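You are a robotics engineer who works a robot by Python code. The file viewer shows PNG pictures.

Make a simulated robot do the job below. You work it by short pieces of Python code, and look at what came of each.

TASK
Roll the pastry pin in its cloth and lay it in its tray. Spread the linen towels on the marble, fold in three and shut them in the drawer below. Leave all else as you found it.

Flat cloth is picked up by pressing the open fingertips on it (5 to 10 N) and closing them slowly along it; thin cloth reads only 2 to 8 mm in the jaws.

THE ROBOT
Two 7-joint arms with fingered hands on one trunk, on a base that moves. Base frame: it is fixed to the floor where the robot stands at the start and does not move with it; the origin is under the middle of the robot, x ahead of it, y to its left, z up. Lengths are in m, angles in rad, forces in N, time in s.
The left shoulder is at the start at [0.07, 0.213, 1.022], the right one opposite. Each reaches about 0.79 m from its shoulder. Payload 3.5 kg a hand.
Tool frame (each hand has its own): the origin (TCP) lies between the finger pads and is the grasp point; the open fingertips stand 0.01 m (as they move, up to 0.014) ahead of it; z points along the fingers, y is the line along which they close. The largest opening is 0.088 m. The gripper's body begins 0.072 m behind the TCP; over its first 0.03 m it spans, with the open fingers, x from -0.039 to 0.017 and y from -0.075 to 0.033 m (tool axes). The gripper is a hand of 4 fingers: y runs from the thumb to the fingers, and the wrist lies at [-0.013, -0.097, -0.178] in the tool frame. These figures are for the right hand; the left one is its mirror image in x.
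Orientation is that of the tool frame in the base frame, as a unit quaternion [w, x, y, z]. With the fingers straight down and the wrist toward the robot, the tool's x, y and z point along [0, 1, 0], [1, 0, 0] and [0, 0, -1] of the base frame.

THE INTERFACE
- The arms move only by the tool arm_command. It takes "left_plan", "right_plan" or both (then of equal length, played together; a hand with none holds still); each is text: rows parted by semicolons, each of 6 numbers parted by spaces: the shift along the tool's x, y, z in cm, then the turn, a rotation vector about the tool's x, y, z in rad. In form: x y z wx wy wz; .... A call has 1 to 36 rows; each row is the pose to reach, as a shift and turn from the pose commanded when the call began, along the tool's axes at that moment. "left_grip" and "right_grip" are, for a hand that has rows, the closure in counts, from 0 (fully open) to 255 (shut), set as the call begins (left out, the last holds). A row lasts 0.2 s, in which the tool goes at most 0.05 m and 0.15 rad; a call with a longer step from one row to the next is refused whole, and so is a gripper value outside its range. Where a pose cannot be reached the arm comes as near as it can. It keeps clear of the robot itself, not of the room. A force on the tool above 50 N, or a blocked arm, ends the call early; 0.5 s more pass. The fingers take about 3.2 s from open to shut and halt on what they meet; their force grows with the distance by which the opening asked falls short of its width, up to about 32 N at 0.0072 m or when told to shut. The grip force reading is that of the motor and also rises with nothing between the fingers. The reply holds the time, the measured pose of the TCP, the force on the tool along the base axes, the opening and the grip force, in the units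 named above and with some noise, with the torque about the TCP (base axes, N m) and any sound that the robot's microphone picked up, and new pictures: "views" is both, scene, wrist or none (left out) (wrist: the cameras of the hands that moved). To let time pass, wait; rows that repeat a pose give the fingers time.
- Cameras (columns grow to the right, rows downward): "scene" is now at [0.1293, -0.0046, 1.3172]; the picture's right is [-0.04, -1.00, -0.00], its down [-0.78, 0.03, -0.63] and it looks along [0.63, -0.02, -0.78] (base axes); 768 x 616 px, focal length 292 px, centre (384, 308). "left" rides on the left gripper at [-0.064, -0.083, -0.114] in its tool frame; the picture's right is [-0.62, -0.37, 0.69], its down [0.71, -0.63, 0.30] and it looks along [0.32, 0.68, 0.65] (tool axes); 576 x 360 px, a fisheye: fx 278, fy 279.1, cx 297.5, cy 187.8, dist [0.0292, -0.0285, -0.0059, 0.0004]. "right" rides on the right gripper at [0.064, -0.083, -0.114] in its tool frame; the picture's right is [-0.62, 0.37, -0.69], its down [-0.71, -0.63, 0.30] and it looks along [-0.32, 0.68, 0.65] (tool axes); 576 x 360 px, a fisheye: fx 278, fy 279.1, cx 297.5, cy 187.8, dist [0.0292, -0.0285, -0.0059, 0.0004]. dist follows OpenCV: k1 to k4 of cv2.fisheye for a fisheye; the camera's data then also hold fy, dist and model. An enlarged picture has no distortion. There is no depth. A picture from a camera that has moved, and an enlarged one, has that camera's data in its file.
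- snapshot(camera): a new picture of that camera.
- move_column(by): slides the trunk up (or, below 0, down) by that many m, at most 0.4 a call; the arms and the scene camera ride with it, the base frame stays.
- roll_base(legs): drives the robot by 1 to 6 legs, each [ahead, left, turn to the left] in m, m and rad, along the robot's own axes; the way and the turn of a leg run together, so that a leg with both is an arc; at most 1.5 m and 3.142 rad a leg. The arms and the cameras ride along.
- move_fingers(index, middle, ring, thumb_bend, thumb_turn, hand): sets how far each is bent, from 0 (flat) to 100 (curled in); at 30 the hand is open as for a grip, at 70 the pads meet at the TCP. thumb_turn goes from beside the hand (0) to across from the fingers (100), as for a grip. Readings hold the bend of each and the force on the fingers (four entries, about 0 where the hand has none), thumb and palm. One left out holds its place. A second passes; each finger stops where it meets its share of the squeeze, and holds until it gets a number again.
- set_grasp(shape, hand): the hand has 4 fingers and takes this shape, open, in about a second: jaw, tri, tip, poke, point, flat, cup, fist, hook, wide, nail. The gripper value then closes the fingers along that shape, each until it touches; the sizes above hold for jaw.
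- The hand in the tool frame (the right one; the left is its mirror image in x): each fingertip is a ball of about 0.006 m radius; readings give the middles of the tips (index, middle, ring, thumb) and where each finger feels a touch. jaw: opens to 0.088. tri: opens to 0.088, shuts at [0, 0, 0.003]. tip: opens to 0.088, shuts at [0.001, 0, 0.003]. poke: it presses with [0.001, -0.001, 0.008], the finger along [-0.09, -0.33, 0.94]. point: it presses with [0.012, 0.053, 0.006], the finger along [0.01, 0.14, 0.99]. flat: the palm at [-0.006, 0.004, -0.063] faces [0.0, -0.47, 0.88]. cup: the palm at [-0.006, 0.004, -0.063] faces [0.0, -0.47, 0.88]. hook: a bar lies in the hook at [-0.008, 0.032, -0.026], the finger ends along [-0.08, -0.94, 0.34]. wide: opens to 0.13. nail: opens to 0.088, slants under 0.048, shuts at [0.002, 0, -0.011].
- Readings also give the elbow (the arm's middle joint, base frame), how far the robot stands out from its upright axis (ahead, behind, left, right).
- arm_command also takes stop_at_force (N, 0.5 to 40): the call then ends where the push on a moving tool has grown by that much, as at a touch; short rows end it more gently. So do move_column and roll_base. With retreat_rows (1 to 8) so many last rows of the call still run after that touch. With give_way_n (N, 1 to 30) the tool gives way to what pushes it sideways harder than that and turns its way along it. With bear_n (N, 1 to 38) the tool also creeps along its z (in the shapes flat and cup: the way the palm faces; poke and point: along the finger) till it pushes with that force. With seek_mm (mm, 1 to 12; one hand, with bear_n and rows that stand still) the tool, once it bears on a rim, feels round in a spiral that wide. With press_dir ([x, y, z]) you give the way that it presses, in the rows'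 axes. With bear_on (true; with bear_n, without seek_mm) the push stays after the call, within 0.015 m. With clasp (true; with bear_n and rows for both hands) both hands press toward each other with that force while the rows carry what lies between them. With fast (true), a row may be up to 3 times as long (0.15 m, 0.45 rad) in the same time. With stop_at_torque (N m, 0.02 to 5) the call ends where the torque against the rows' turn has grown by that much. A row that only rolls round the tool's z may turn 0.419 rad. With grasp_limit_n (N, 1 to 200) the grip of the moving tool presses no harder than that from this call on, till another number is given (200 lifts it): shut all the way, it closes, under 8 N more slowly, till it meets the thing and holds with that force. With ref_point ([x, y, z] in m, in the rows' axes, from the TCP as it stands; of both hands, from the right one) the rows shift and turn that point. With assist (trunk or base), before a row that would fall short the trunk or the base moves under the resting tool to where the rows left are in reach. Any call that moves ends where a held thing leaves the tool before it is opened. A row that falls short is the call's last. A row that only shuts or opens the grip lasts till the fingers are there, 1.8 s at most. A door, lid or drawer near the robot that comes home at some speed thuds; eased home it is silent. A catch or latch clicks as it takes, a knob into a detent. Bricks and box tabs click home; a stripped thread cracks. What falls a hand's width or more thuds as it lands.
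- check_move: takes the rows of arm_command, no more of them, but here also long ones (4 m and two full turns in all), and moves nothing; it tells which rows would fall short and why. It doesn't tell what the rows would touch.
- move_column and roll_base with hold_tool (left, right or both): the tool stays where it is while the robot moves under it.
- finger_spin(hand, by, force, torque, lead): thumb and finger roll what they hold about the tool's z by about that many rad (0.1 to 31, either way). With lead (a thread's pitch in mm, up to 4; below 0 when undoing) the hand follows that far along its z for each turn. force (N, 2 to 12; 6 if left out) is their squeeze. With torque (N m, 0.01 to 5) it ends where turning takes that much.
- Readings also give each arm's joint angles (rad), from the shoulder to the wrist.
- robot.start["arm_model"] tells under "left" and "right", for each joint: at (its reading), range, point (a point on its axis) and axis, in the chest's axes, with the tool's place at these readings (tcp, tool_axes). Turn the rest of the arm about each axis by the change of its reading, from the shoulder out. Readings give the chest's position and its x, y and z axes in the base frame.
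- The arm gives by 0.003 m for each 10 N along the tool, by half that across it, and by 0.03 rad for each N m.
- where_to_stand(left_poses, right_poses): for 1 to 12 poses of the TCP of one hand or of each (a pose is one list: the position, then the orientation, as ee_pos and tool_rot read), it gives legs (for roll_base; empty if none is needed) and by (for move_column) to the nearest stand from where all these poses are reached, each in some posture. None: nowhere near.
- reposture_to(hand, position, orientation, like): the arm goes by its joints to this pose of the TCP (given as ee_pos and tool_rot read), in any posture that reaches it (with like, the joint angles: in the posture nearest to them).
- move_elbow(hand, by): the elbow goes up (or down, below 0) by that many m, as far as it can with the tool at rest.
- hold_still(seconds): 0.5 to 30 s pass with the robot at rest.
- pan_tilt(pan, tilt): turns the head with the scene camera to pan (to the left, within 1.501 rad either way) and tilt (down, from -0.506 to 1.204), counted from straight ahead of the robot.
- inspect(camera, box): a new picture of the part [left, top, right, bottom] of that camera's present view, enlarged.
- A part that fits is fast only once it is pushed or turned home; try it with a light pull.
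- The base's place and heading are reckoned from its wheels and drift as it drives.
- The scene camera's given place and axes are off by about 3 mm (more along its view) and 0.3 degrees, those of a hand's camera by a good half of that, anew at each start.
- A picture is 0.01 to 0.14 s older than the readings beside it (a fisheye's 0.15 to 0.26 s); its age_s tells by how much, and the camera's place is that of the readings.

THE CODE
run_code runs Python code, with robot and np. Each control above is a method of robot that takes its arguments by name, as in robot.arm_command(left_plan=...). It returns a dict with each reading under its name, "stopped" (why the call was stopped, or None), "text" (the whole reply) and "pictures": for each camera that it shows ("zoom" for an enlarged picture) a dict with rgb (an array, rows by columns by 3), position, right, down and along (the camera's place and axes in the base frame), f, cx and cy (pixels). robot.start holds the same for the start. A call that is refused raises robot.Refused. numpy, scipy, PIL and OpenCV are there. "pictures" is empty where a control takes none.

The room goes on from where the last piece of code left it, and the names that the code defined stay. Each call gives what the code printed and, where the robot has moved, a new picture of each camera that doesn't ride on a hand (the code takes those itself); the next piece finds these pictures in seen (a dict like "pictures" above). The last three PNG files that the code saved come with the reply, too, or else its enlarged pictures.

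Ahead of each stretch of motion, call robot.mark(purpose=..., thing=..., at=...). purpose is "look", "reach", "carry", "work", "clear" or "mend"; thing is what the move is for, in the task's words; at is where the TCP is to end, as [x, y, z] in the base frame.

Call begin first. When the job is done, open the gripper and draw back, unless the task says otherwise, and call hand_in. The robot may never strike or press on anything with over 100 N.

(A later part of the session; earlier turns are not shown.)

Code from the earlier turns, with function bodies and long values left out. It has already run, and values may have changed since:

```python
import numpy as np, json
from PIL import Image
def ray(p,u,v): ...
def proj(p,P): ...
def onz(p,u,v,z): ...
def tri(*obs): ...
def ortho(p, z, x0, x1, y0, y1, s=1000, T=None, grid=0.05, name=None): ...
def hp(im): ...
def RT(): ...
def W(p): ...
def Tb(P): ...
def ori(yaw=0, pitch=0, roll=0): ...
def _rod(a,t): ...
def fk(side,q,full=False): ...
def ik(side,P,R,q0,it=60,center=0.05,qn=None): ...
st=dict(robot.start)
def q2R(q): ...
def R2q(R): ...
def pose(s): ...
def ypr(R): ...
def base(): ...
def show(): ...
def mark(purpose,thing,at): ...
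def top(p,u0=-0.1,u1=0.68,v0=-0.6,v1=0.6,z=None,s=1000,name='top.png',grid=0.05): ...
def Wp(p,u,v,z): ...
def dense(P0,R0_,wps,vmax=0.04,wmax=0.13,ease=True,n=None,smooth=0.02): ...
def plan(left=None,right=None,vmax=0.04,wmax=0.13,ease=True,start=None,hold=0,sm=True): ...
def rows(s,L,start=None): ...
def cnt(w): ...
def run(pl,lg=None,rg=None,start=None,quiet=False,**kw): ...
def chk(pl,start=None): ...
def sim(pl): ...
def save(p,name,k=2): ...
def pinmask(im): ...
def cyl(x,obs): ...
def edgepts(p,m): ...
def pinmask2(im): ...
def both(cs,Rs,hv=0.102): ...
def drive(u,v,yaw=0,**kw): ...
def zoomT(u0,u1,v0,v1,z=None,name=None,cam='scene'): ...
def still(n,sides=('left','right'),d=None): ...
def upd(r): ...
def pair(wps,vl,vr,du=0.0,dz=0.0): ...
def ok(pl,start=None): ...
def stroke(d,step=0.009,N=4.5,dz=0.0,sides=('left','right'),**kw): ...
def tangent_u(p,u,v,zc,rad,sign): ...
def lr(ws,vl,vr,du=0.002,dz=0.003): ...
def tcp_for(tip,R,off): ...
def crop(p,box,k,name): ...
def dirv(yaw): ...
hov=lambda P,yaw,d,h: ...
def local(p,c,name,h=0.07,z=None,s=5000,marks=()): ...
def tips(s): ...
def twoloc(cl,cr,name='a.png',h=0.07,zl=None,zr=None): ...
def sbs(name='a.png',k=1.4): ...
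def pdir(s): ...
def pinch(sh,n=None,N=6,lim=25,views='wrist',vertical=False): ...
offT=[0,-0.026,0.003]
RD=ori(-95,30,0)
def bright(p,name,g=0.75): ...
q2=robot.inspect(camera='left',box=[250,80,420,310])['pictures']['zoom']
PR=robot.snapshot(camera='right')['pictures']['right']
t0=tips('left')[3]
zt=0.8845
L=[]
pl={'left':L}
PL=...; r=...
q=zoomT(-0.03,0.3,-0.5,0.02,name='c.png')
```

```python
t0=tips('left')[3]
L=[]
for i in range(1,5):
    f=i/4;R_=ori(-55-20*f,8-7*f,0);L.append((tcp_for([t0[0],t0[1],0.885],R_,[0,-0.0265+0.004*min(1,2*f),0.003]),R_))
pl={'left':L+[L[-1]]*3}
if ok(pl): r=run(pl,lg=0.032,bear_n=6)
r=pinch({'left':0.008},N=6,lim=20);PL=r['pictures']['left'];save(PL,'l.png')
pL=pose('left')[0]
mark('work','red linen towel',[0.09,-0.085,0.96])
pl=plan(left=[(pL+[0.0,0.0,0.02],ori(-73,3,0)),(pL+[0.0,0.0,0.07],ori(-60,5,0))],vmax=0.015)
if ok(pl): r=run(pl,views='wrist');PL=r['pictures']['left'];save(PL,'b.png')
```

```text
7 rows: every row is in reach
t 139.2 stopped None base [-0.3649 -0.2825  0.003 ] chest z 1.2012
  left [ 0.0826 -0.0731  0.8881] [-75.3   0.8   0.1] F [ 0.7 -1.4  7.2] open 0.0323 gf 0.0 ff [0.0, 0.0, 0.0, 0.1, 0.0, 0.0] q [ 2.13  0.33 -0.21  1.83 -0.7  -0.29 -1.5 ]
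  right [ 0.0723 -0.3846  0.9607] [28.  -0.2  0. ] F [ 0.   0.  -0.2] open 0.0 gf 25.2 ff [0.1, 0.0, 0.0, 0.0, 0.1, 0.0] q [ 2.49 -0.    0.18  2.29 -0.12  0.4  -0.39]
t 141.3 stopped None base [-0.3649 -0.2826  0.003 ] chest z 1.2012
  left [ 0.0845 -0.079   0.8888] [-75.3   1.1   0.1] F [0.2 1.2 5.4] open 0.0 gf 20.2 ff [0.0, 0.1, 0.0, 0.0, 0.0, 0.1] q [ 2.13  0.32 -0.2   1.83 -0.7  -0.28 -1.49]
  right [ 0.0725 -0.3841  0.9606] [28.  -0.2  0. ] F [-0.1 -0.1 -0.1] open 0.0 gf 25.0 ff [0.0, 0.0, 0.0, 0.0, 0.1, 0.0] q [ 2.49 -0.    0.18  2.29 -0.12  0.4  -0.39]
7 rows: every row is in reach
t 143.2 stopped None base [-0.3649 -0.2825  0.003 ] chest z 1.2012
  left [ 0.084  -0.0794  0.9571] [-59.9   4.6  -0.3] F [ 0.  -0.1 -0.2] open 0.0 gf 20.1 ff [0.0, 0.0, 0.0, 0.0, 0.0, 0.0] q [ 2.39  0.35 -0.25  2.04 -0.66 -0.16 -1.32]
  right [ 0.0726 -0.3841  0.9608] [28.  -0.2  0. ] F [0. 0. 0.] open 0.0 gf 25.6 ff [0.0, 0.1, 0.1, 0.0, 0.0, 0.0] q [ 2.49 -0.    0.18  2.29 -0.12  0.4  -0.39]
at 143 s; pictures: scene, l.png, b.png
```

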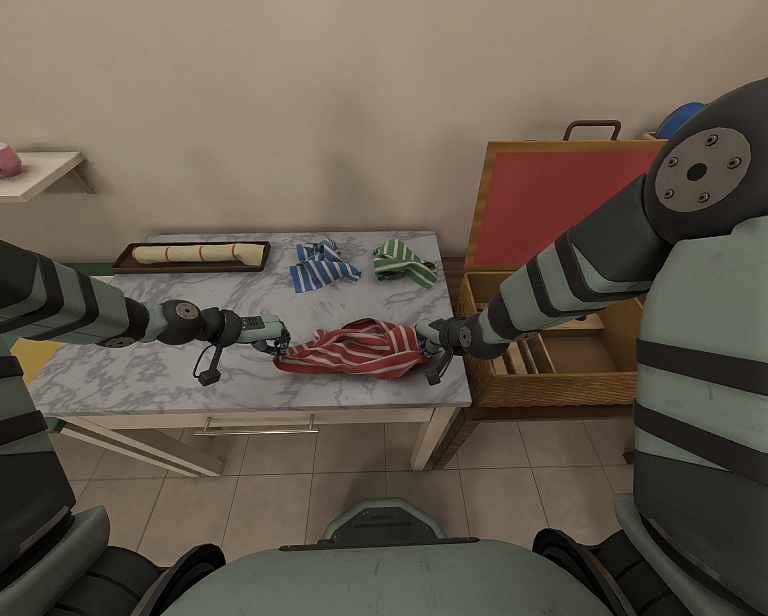

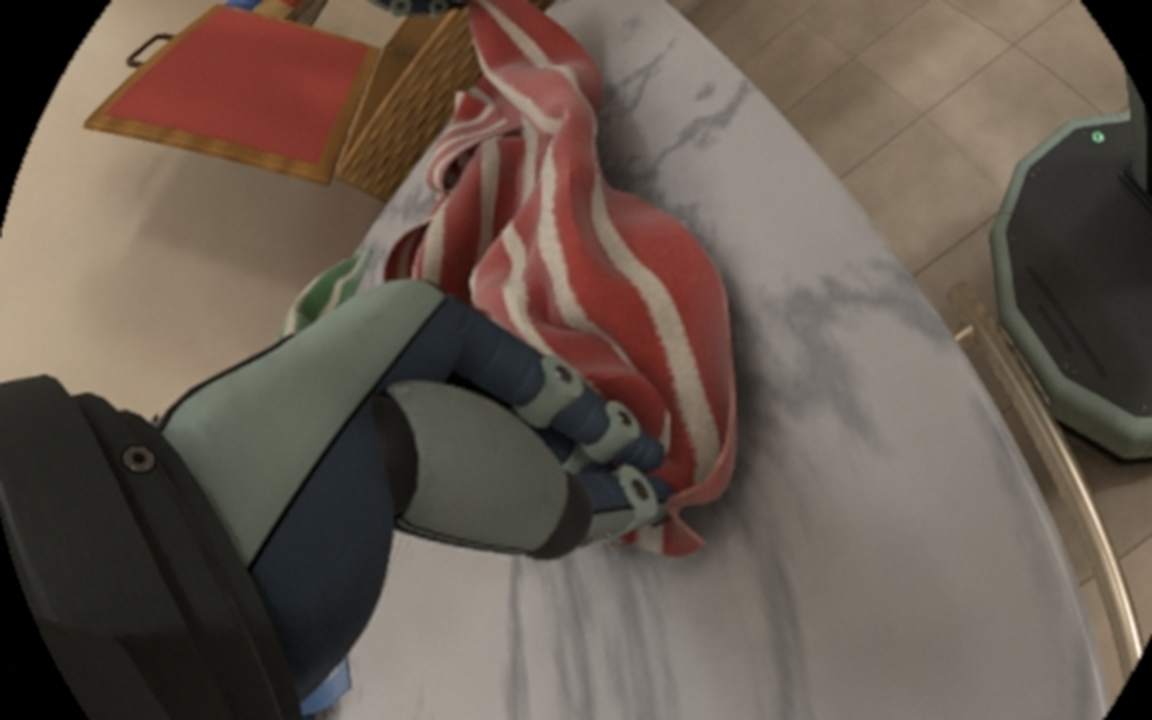

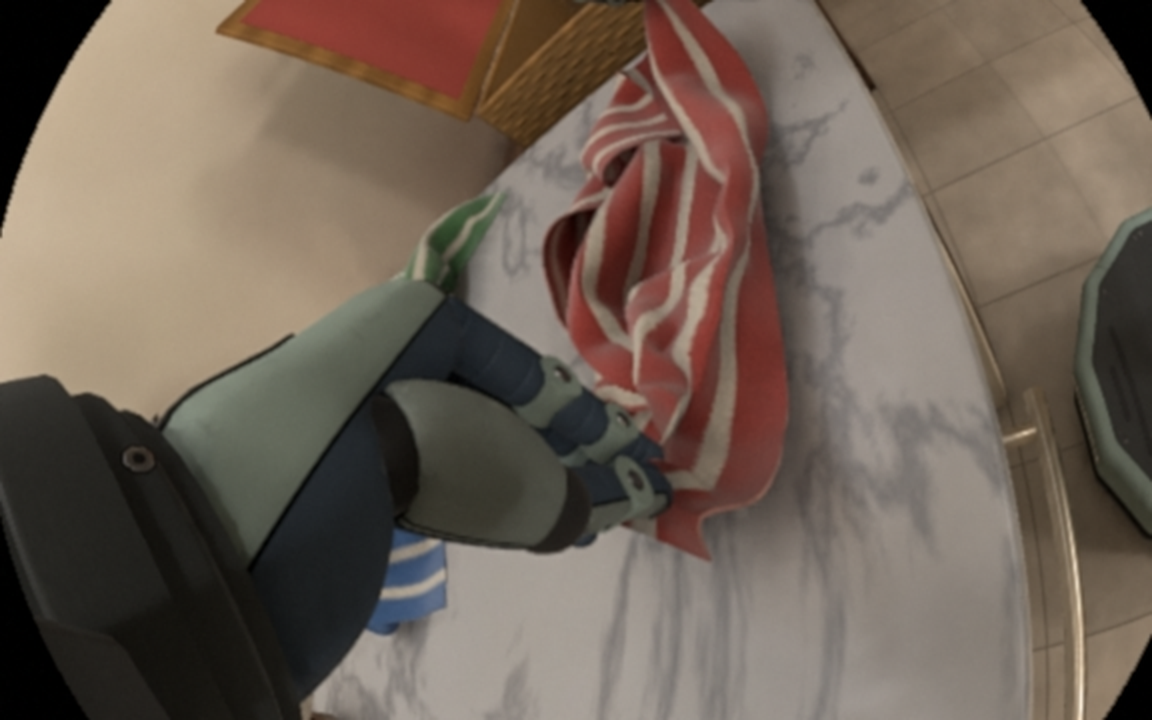

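```python
mark('work','red linen towel',[0.21,-0.11,1.22])
def sym(u,vc,z,hw,yaw,pitch,dz=0.0015): return ([u,vc+hw,z-dz],ori(-yaw,pitch)),([u,vc-hw,z+dz],ori(yaw,pitch))
def symplan(ws,**kw):
    P=[sym(*w) for w in ws];return plan(left=[p[0] for p in P],right=[p[1] for p in P],**kw)
pl=symplan([(0.13,-0.24,1.06,0.158,45,15),(0.21,-0.27,1.22,0.16,40,45)],vmax=0.028)
sim(pl)
if ok(pl): r=run(pl,views='wrist');PL,PR=r['pictures']['left'],r['pictures']['right'];sbs('b.png')
```

```text
left maxerr 0.0 minmargin 0.29 q end [ 2.68  0.33 -0.27  1.86 -1.02  0.15 -0.79] elbow [-0.1454  0.0316  1.436 ]
right maxerr 0.0 minmargin 0.24 q end [ 2.27  1.09  1.    1.96  0.11  0.04 -1.25] elbow [-0.1623 -0.747   1.2919]
13 rows: every row is in reach
t 146.4 stopped None base [-0.3649 -0.2825  0.003 ] chest z 1.2012
  left [ 0.2096 -0.1106  1.2188] [-40.   45.2   0.1] F [-0.3 -0.1 -0.5] open 0.0 gf 19.6 ff [0.0, 0.1, 0.0, 0.1, 0.0, 0.1] q [ 2.73  0.53 -0.09  1.9  -0.78  0.07 -0.91]
  right [ 0.2096 -0.4305  1.2211] [39.8 45.  -0.2] F [ 0.  -0.1 -0.6] open 0.0 gf 25.1 ff [0.0, 0.0, 0.0, 0.0, 0.0, 0.0] q [ 2.73  0.56  0.05  1.95 -0.64  0.12 -0.92]
at 146 s; pictures: scene, b.png
```

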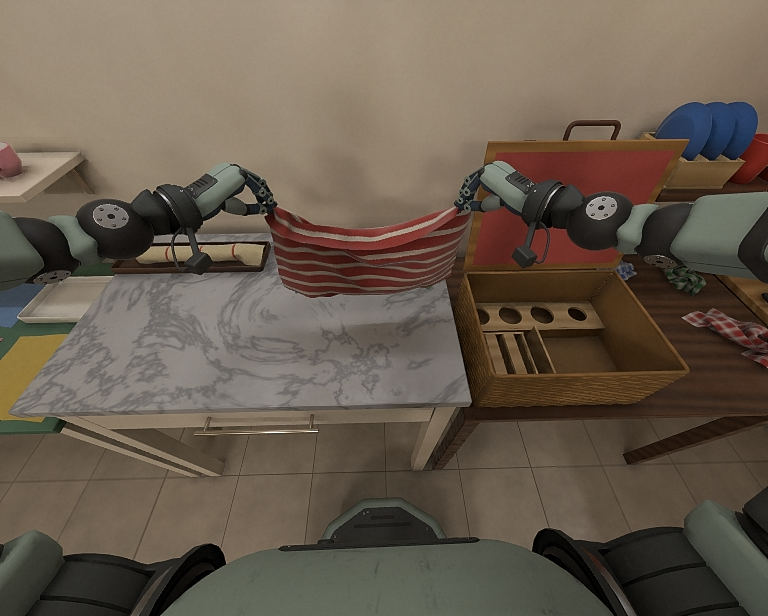

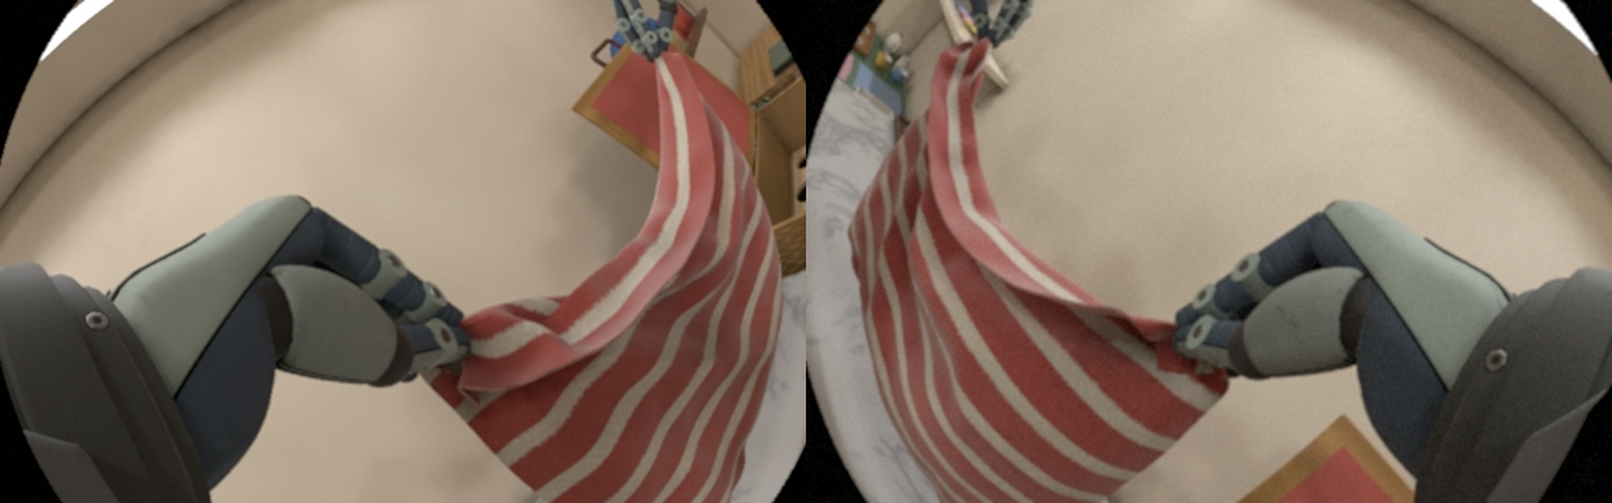

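```python
pl=symplan([(0.21,-0.27,1.22,0.186,40,45)],vmax=0.004,ease=False)
r=run(pl,stop_at_force=1.2,views='both');PL,PR=r['pictures']['left'],r['pictures']['right'];sbs('b.png')
q=robot.inspect(camera='scene',box=[230,150,510,370])['pictures']['zoom'];bright(q,'a.png')
```

```text
t 151.7 stopped stopped in row 7 (right hand): the force on the tool changed by as much as was asked; the commanded pose now lies on the row's line, as far along as the tool got base [-0.3649 -0.2825  0.003 ] chest z 1.2012
  left [ 0.2094 -0.0859  1.2183] [-39.9  45.1   0.1] F [-0.1 -0.9 -0.6] open 0.0 gf 19.9 ff [0.0, 0.0, 0.1, 0.1, 0.0, 0.1] q [ 2.74  0.57 -0.13  1.87 -0.81  0.01 -0.92]
  right [ 0.21   -0.4541  1.2204] [40.3 45.3  0.3] F [-0.4  0.7  0. ] open 0.0 gf 25.1 ff [0.0, 0.1, 0.1, 0.0, 0.0, 0.0] q [ 2.74  0.61  0.01  1.92 -0.67  0.05 -0.94]
at 152 s; pictures: scene, b.png, a.png
```

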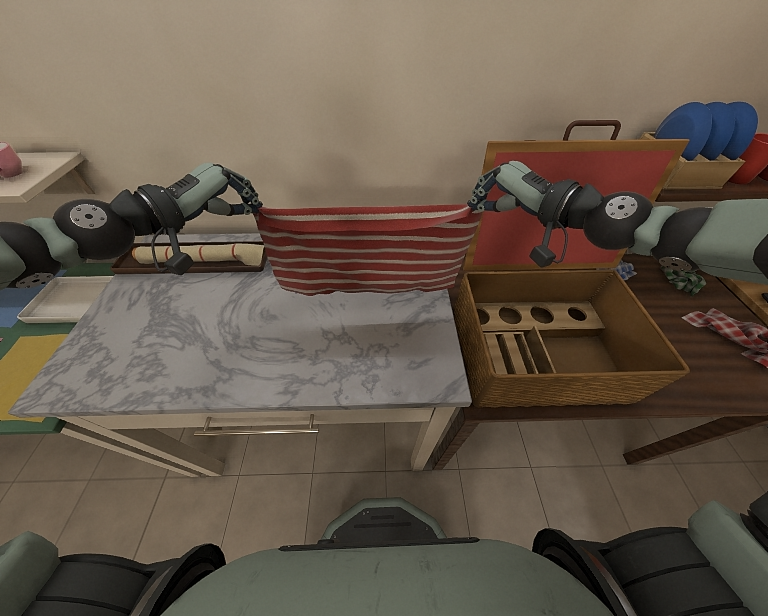

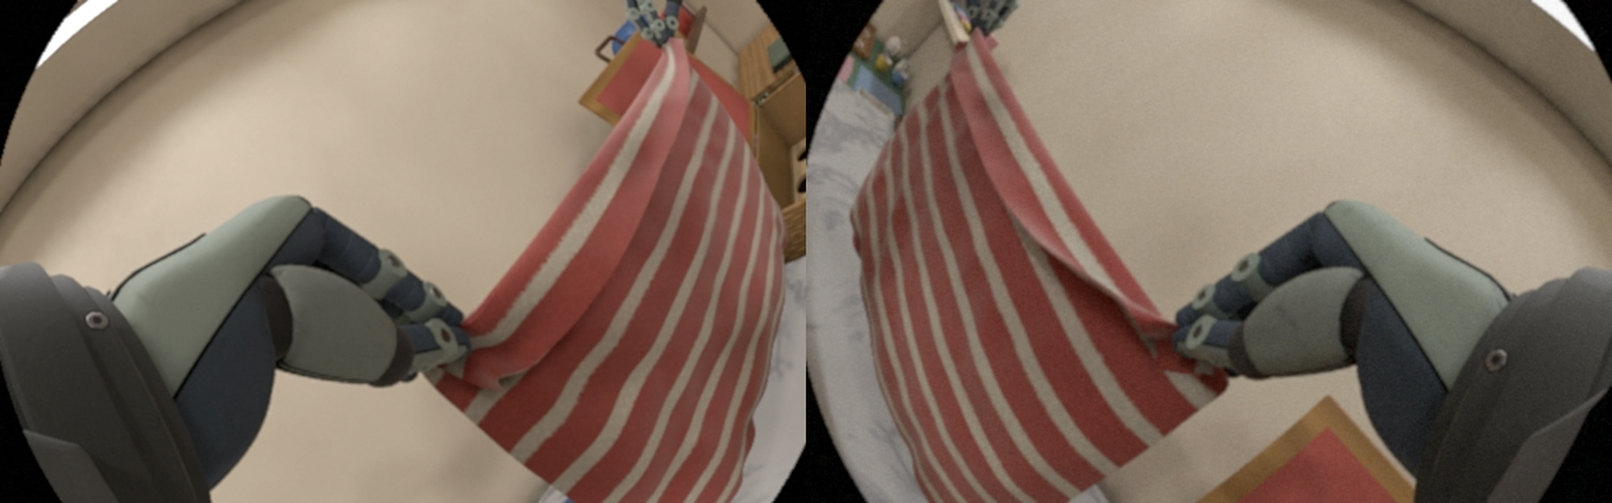

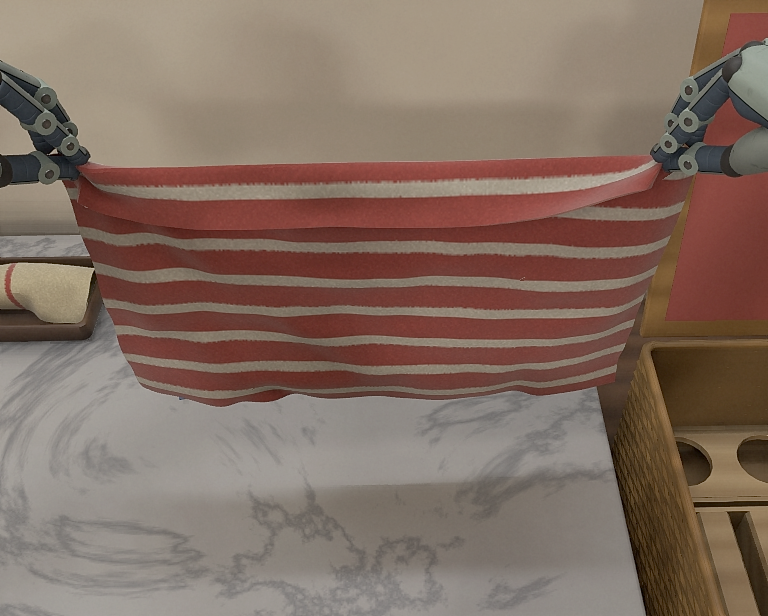

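```python
def onu(p,px,py,u):
    o,d=ray(p,px,py);o=Tb(o);d=d@RT();return o+d*(u-o[0])/d[0]
for n,(a,b) in dict(BL=(140,385),BM=(420,398),BR=(614,382),hem=(330,228),top=(330,161),sideL=(76,225),sideR=(683,205)).items(): print(n,onu(q,a,b,0.21))
mark('carry','red linen towel',[0.07,0.425,0.89])
r=drive(-0.345,0.228,0.0);show()
sC=r['pictures']['scene'];top(sC);
```

```text
BL [ 0.21   -0.0769  1.024 ]
BM [ 0.21   -0.3016  0.9998]
BR [ 0.21   -0.4613  1.0135]
hem [ 0.21   -0.2422  1.171 ]
top [ 0.21   -0.2466  1.2204]
sideL [ 0.21   -0.0773  1.1775]
sideR [ 0.21   -0.4751  1.1834]
t 156.0 stopped None base [-0.3443  0.2349 -0.01  ] chest z 1.201
  left [0.2343 0.4322 1.2174] [-40.5  45.2   0.1] F [-0.1 -0.8 -0.5] open 0.0 gf 20.2 ff [0.0, 0.0, 0.0, 0.1, 0.0, 0.0] q [ 2.73  0.57 -0.13  1.87 -0.81  0.01 -0.92]
  right [0.231  0.0654 1.2213] [39.8 45.2  0.1] F [ 0.   0.3 -0.2] open 0.0 gf 24.6 ff [0.1, 0.0, 0.0, 0.1, 0.0, 0.0] q [ 2.74  0.61  0.01  1.92 -0.67  0.05 -0.94]
at 156 s; pictures: scene, top.png
```

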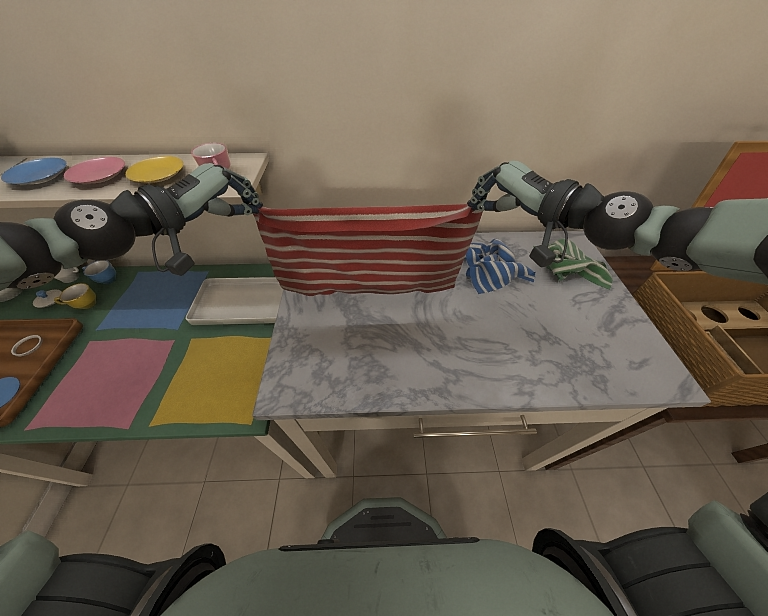

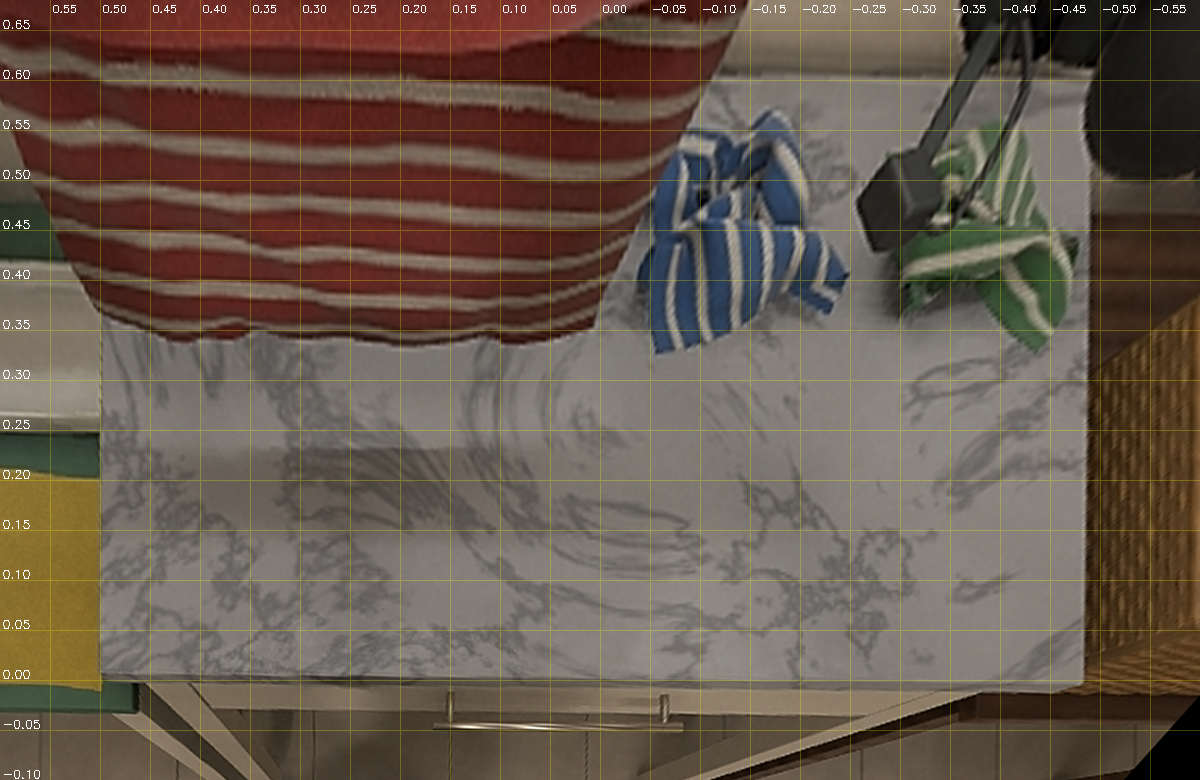

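```python
vc=0.242
pl=symplan([(0.30,vc,1.145,0.183,38,40),(0.338,vc,1.118,0.183,36,38),(0.325,vc,1.095,0.183,36,36),(0.16,vc,0.975,0.183,45,15),(0.092,vc,0.935,0.183,50,5)],vmax=0.02)
sim(pl)
if ok(pl): r=run(pl,views='wrist');PL,PR=r['pictures']['left'],r['pictures']['right'];sbs('b.png')
q=zoomT(-0.03,0.42,0.0,0.5,name='a.png');top(q,-0.05,0.45,0.0,0.52,s=1500);
```

```text
left maxerr 0.0 minmargin 0.29 q end [ 2.33  0.3  -0.24  2.17 -0.67  0.12 -1.25] elbow [-0.0479  0.544   1.3736]
right maxerr 0.0 minmargin 0.28 q end [ 2.37  0.56  0.02  2.18 -0.31  0.09 -1.32] elbow [-0.0772 -0.1321  1.36  ]
25 rows: every row is in reach
t 162.2 stopped None base [-0.3443  0.2349 -0.01  ] chest z 1.2011
  left [0.0916 0.4243 0.9342] [-49.7   5.    0.2] F [ 0.1 -1.7 -0.1] open 0.0 gf 20.0 ff [0.0, 0.1, 0.0, 0.0, 0.0, 0.0] q [ 2.35  0.32 -0.24  2.18 -0.66  0.13 -1.26]
  right [0.0913 0.0585 0.9363] [49.9  5.1  0.1] F [-0.1  1.3  0. ] open 0.0 gf 25.1 ff [0.0, 0.0, 0.0, 0.1, 0.0, 0.1] q [ 2.36  0.36 -0.14  2.19 -0.55  0.13 -1.26]
at 162 s; pictures: scene, b.png, a.png, top.png
```

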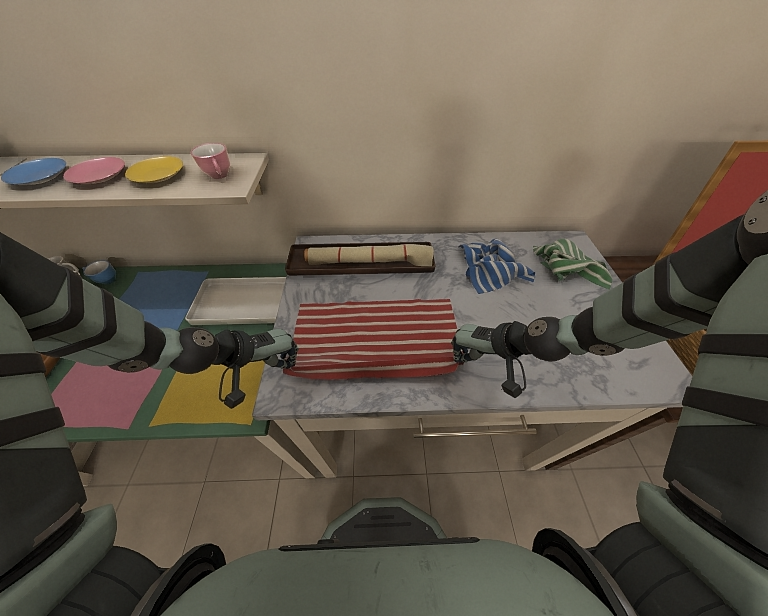

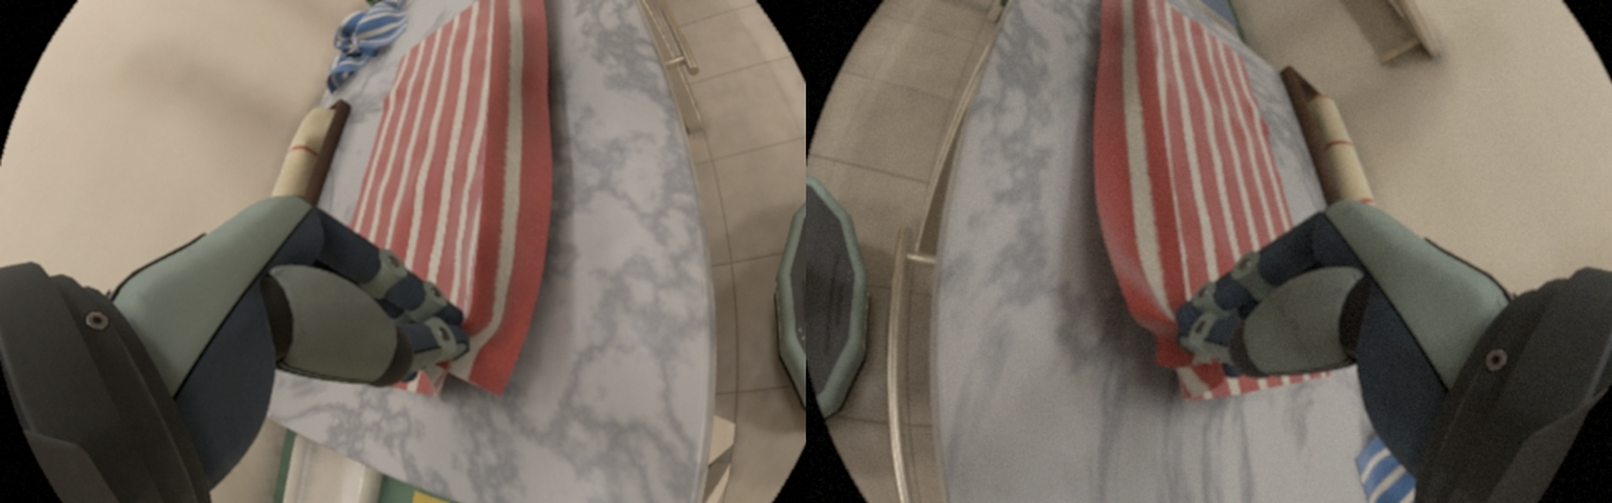

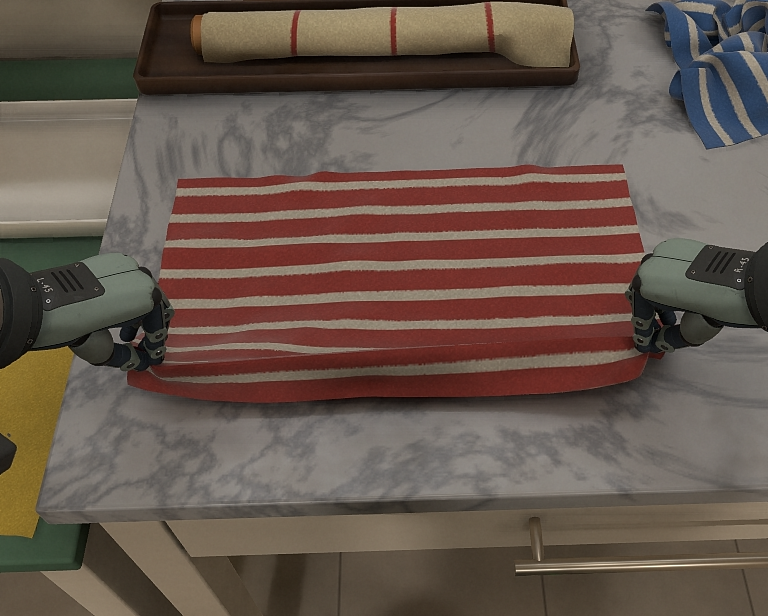

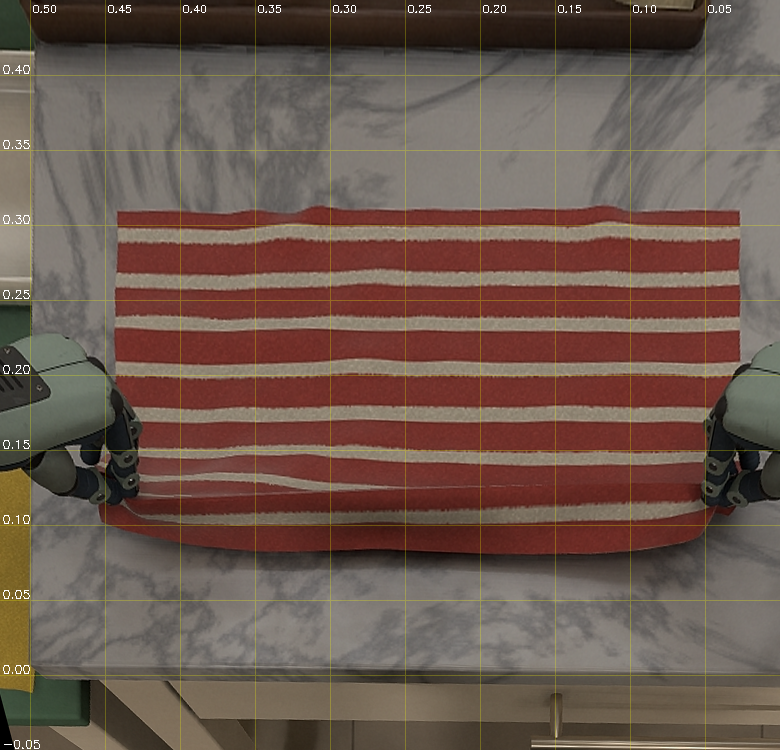

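```python
pl=symplan([(0.086,vc,0.927,0.183,52,3),(0.100,vc,0.914,0.183,54,2),(0.094,vc,0.902,0.183,56,1),(0.085,vc,0.893,0.183,58,1)],vmax=0.008,ease=False,sm=False)
if ok(pl): r=run(pl,views='wrist');PL,PR=r['pictures']['left'],r['pictures']['right'];sbs('b.png')
q=zoomT(-0.03,0.42,0.0,0.5,name='a.png')
```

```text
7 rows: every row is in reach
t 164.2 stopped None base [-0.3442  0.2349 -0.01  ] chest z 1.2012
  left [0.0845 0.4249 0.8918] [-58.1   1.2  -0.1] F [ 0.5 -2.1  1.1] open 0.0 gf 19.7 ff [0.0, 0.0, 0.0, 0.0, 0.0, 0.0] q [ 2.2   0.29 -0.21  2.08 -0.66  0.05 -1.35]
  right [0.0867 0.0598 0.8974] [58.3  1.3 -0.2] F [0.9 1.5 6.4] open 0.0 gf 24.4 ff [0.1, 0.1, 0.1, 0.0, 0.0, 0.0] q [ 2.22  0.32 -0.12  2.09 -0.56  0.05 -1.35]
  off right [0.0017 0.0008 0.0029]
at 164 s; pictures: scene, b.png, a.png
```

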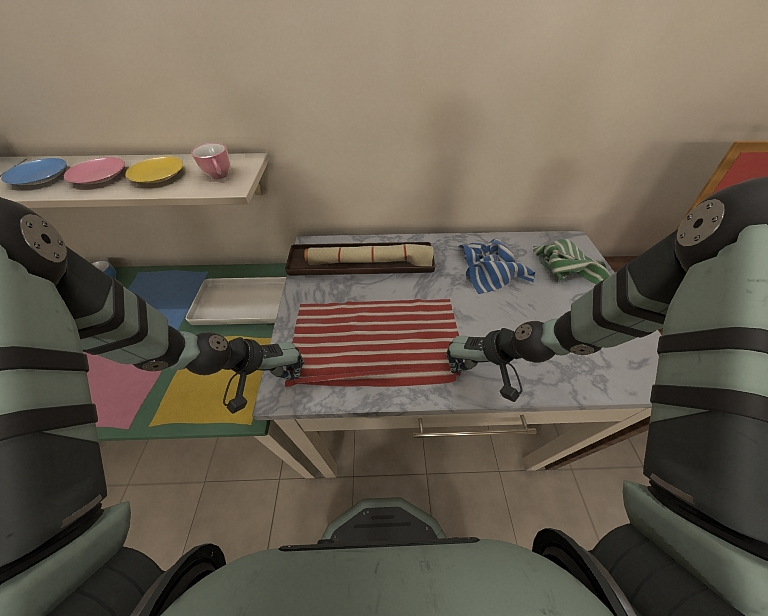

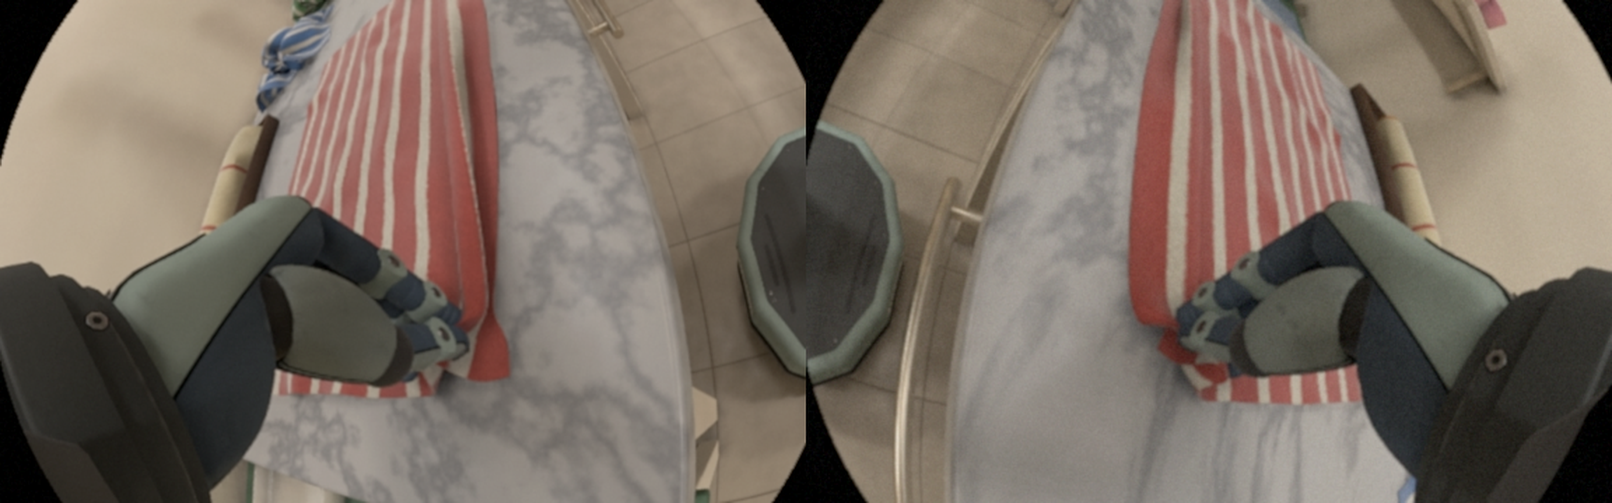

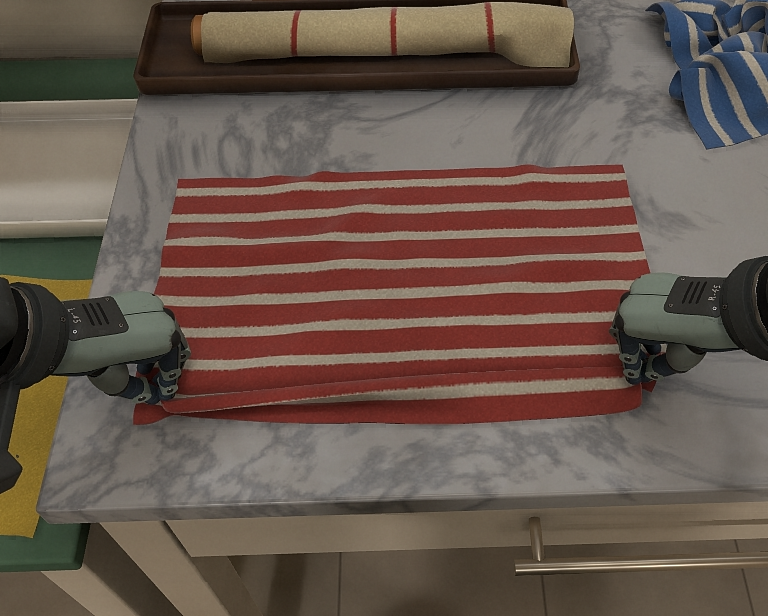

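```python
def unpinch(sides,w=0.04,N=3,extra={},back=None,n=None,views='wrist'):
    n=n or int(np.ceil(w/0.0055))+1;pl={}
    for s in sides:
        p,R=pose(s);y=R[:,1].copy();y[2]=0;y/=np.linalg.norm(y);d=-y*(w/2 if back is None else back)+np.array(extra.get(s,[0,0,0]))
        pl[s]=[(p+d*(i+1)/n,R) for i in range(n)]
    return run(pl,lg=w if 'left' in sides else None,rg=w if 'right' in sides else None,bear_n=N,views=views)
mark('work','red linen towel',[0.07,0.44,0.89])
r=unpinch(['left','right'],w=0.036,extra={'left':[-0.012,-0.002,0],'right':[-0.012,0.002,0]});PL,PR=r['pictures']['left'],r['pictures']['right'];sbs('b.png')
q=zoomT(-0.03,0.42,0.0,0.5,name='a.png')
```

```text
t 166.3 stopped None base [-0.3442  0.2349 -0.01  ] chest z 1.2011
  left [0.0637 0.4386 0.8879] [-58.1   1.1  -0.2] F [-0.1 -0.   0.1] open 0.0364 gf 0.3 ff [0.0, 0.1, 0.0, 0.1, 0.1, 0.0] q [ 2.21  0.33 -0.26  2.13 -0.68  0.06 -1.44]
  right [0.0644 0.0461 0.8941] [58.2  1.3 -0.2] F [1.2 0.2 4.4] open 0.0359 gf 0.1 ff [0.1, 0.0, 0.0, 0.0, 0.1, 0.0] q [ 2.23  0.36 -0.18  2.15 -0.58  0.07 -1.44]
  off left [ 0.0007  0.0004 -0.0039]
  off right [-0.0008 -0.0004 -0.0033]
at 166 s; pictures: scene, b.png, a.png
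```

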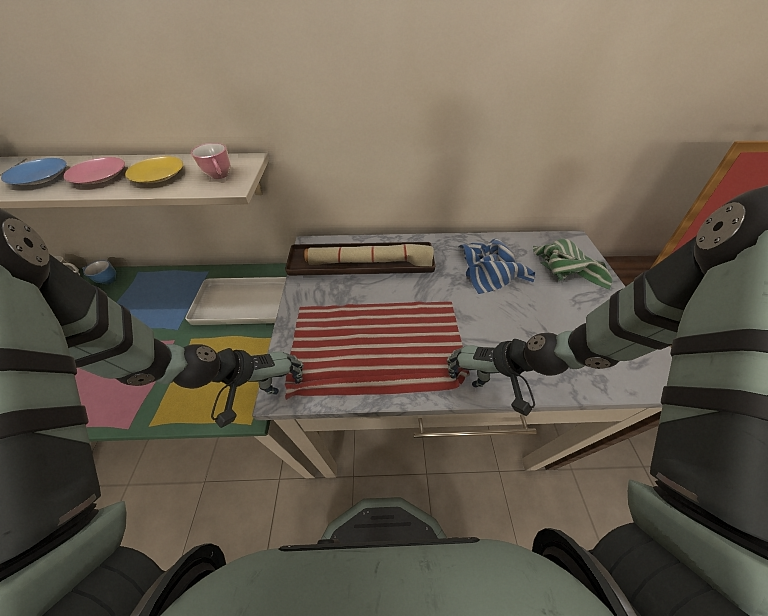

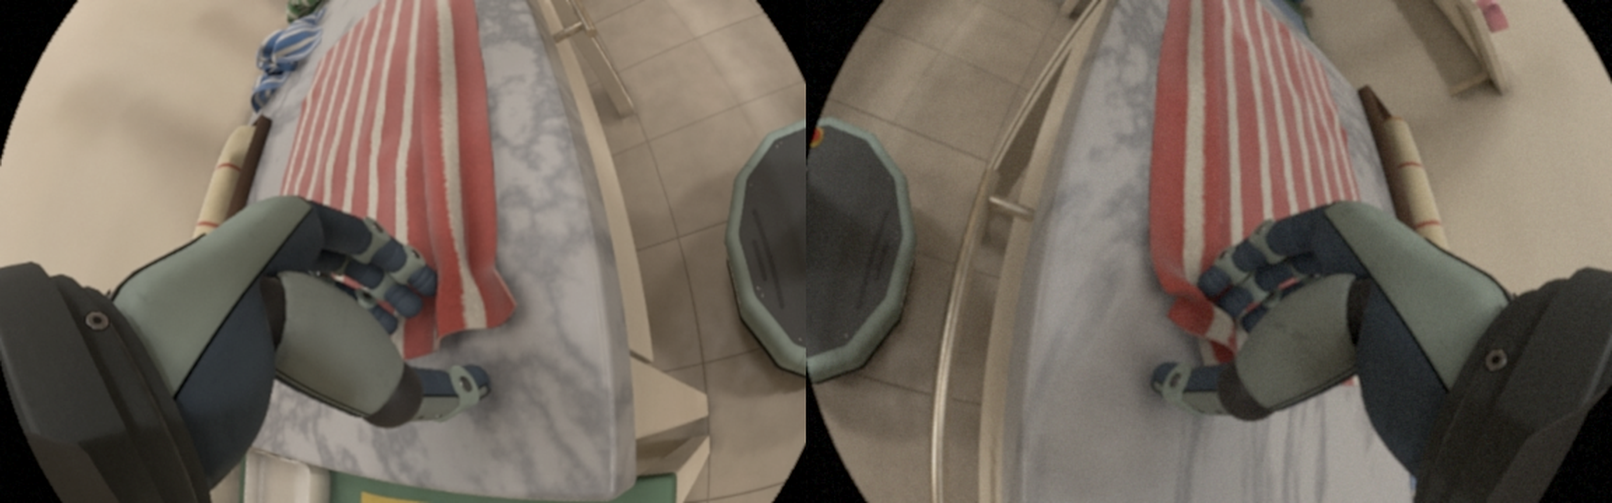

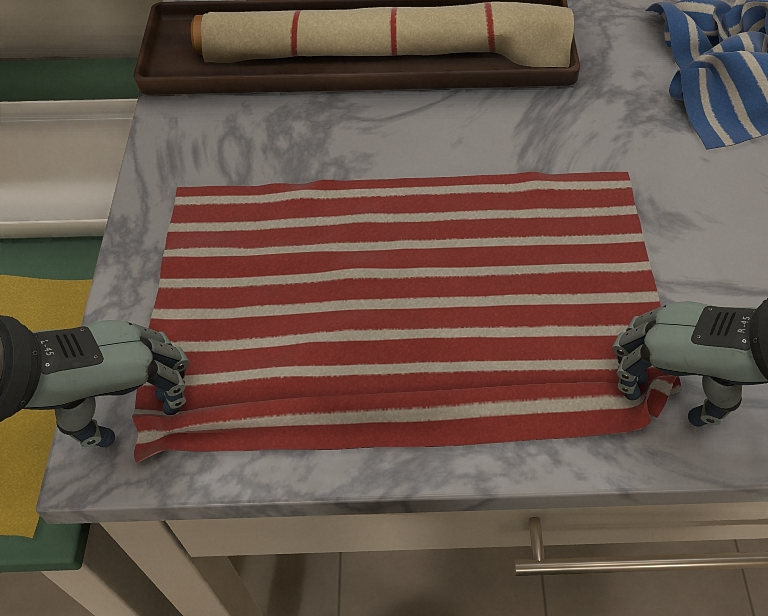

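```python
mark('clear','red linen towel',[0.06,0.44,0.93])
pL,RL=pose('left');pR,RR=pose('right')
pl=plan(left=[(pL+[0,0.004,0.045],RL)],right=[(pR+[0,-0.004,0.042],RR)],vmax=0.02,ease=False)
r=run(pl,views='wrist');PL,PR=r['pictures']['left'],r['pictures']['right'];sbs('b.png')
q=zoomT(-0.02,0.34,0.0,0.48,name='a.png');top(q,-0.02,0.36,-0.02,0.50,s=2000);
```

```text
t 167.5 stopped None base [-0.3443  0.2349 -0.01  ] chest z 1.2011
  left [0.0634 0.4422 0.9333] [-58.1   1.   -0.1] F [-0.   0.1 -0.4] open 0.0364 gf 0.1 ff [0.0, 0.0, 0.1, 0.1, 0.0, 0.0] q [ 2.38  0.3  -0.32  2.2  -0.67 -0.03 -1.39]
  right [0.064  0.0414 0.9352] [58.3  1.   0. ] F [0.  0.  0.1] open 0.0366 gf 0.0 ff [0.1, 0.1, 0.0, 0.0, 0.0, 0.1] q [ 2.4   0.34 -0.22  2.21 -0.56 -0.01 -1.38]
at 167 s; pictures: scene, b.png, a.png, top.png
```

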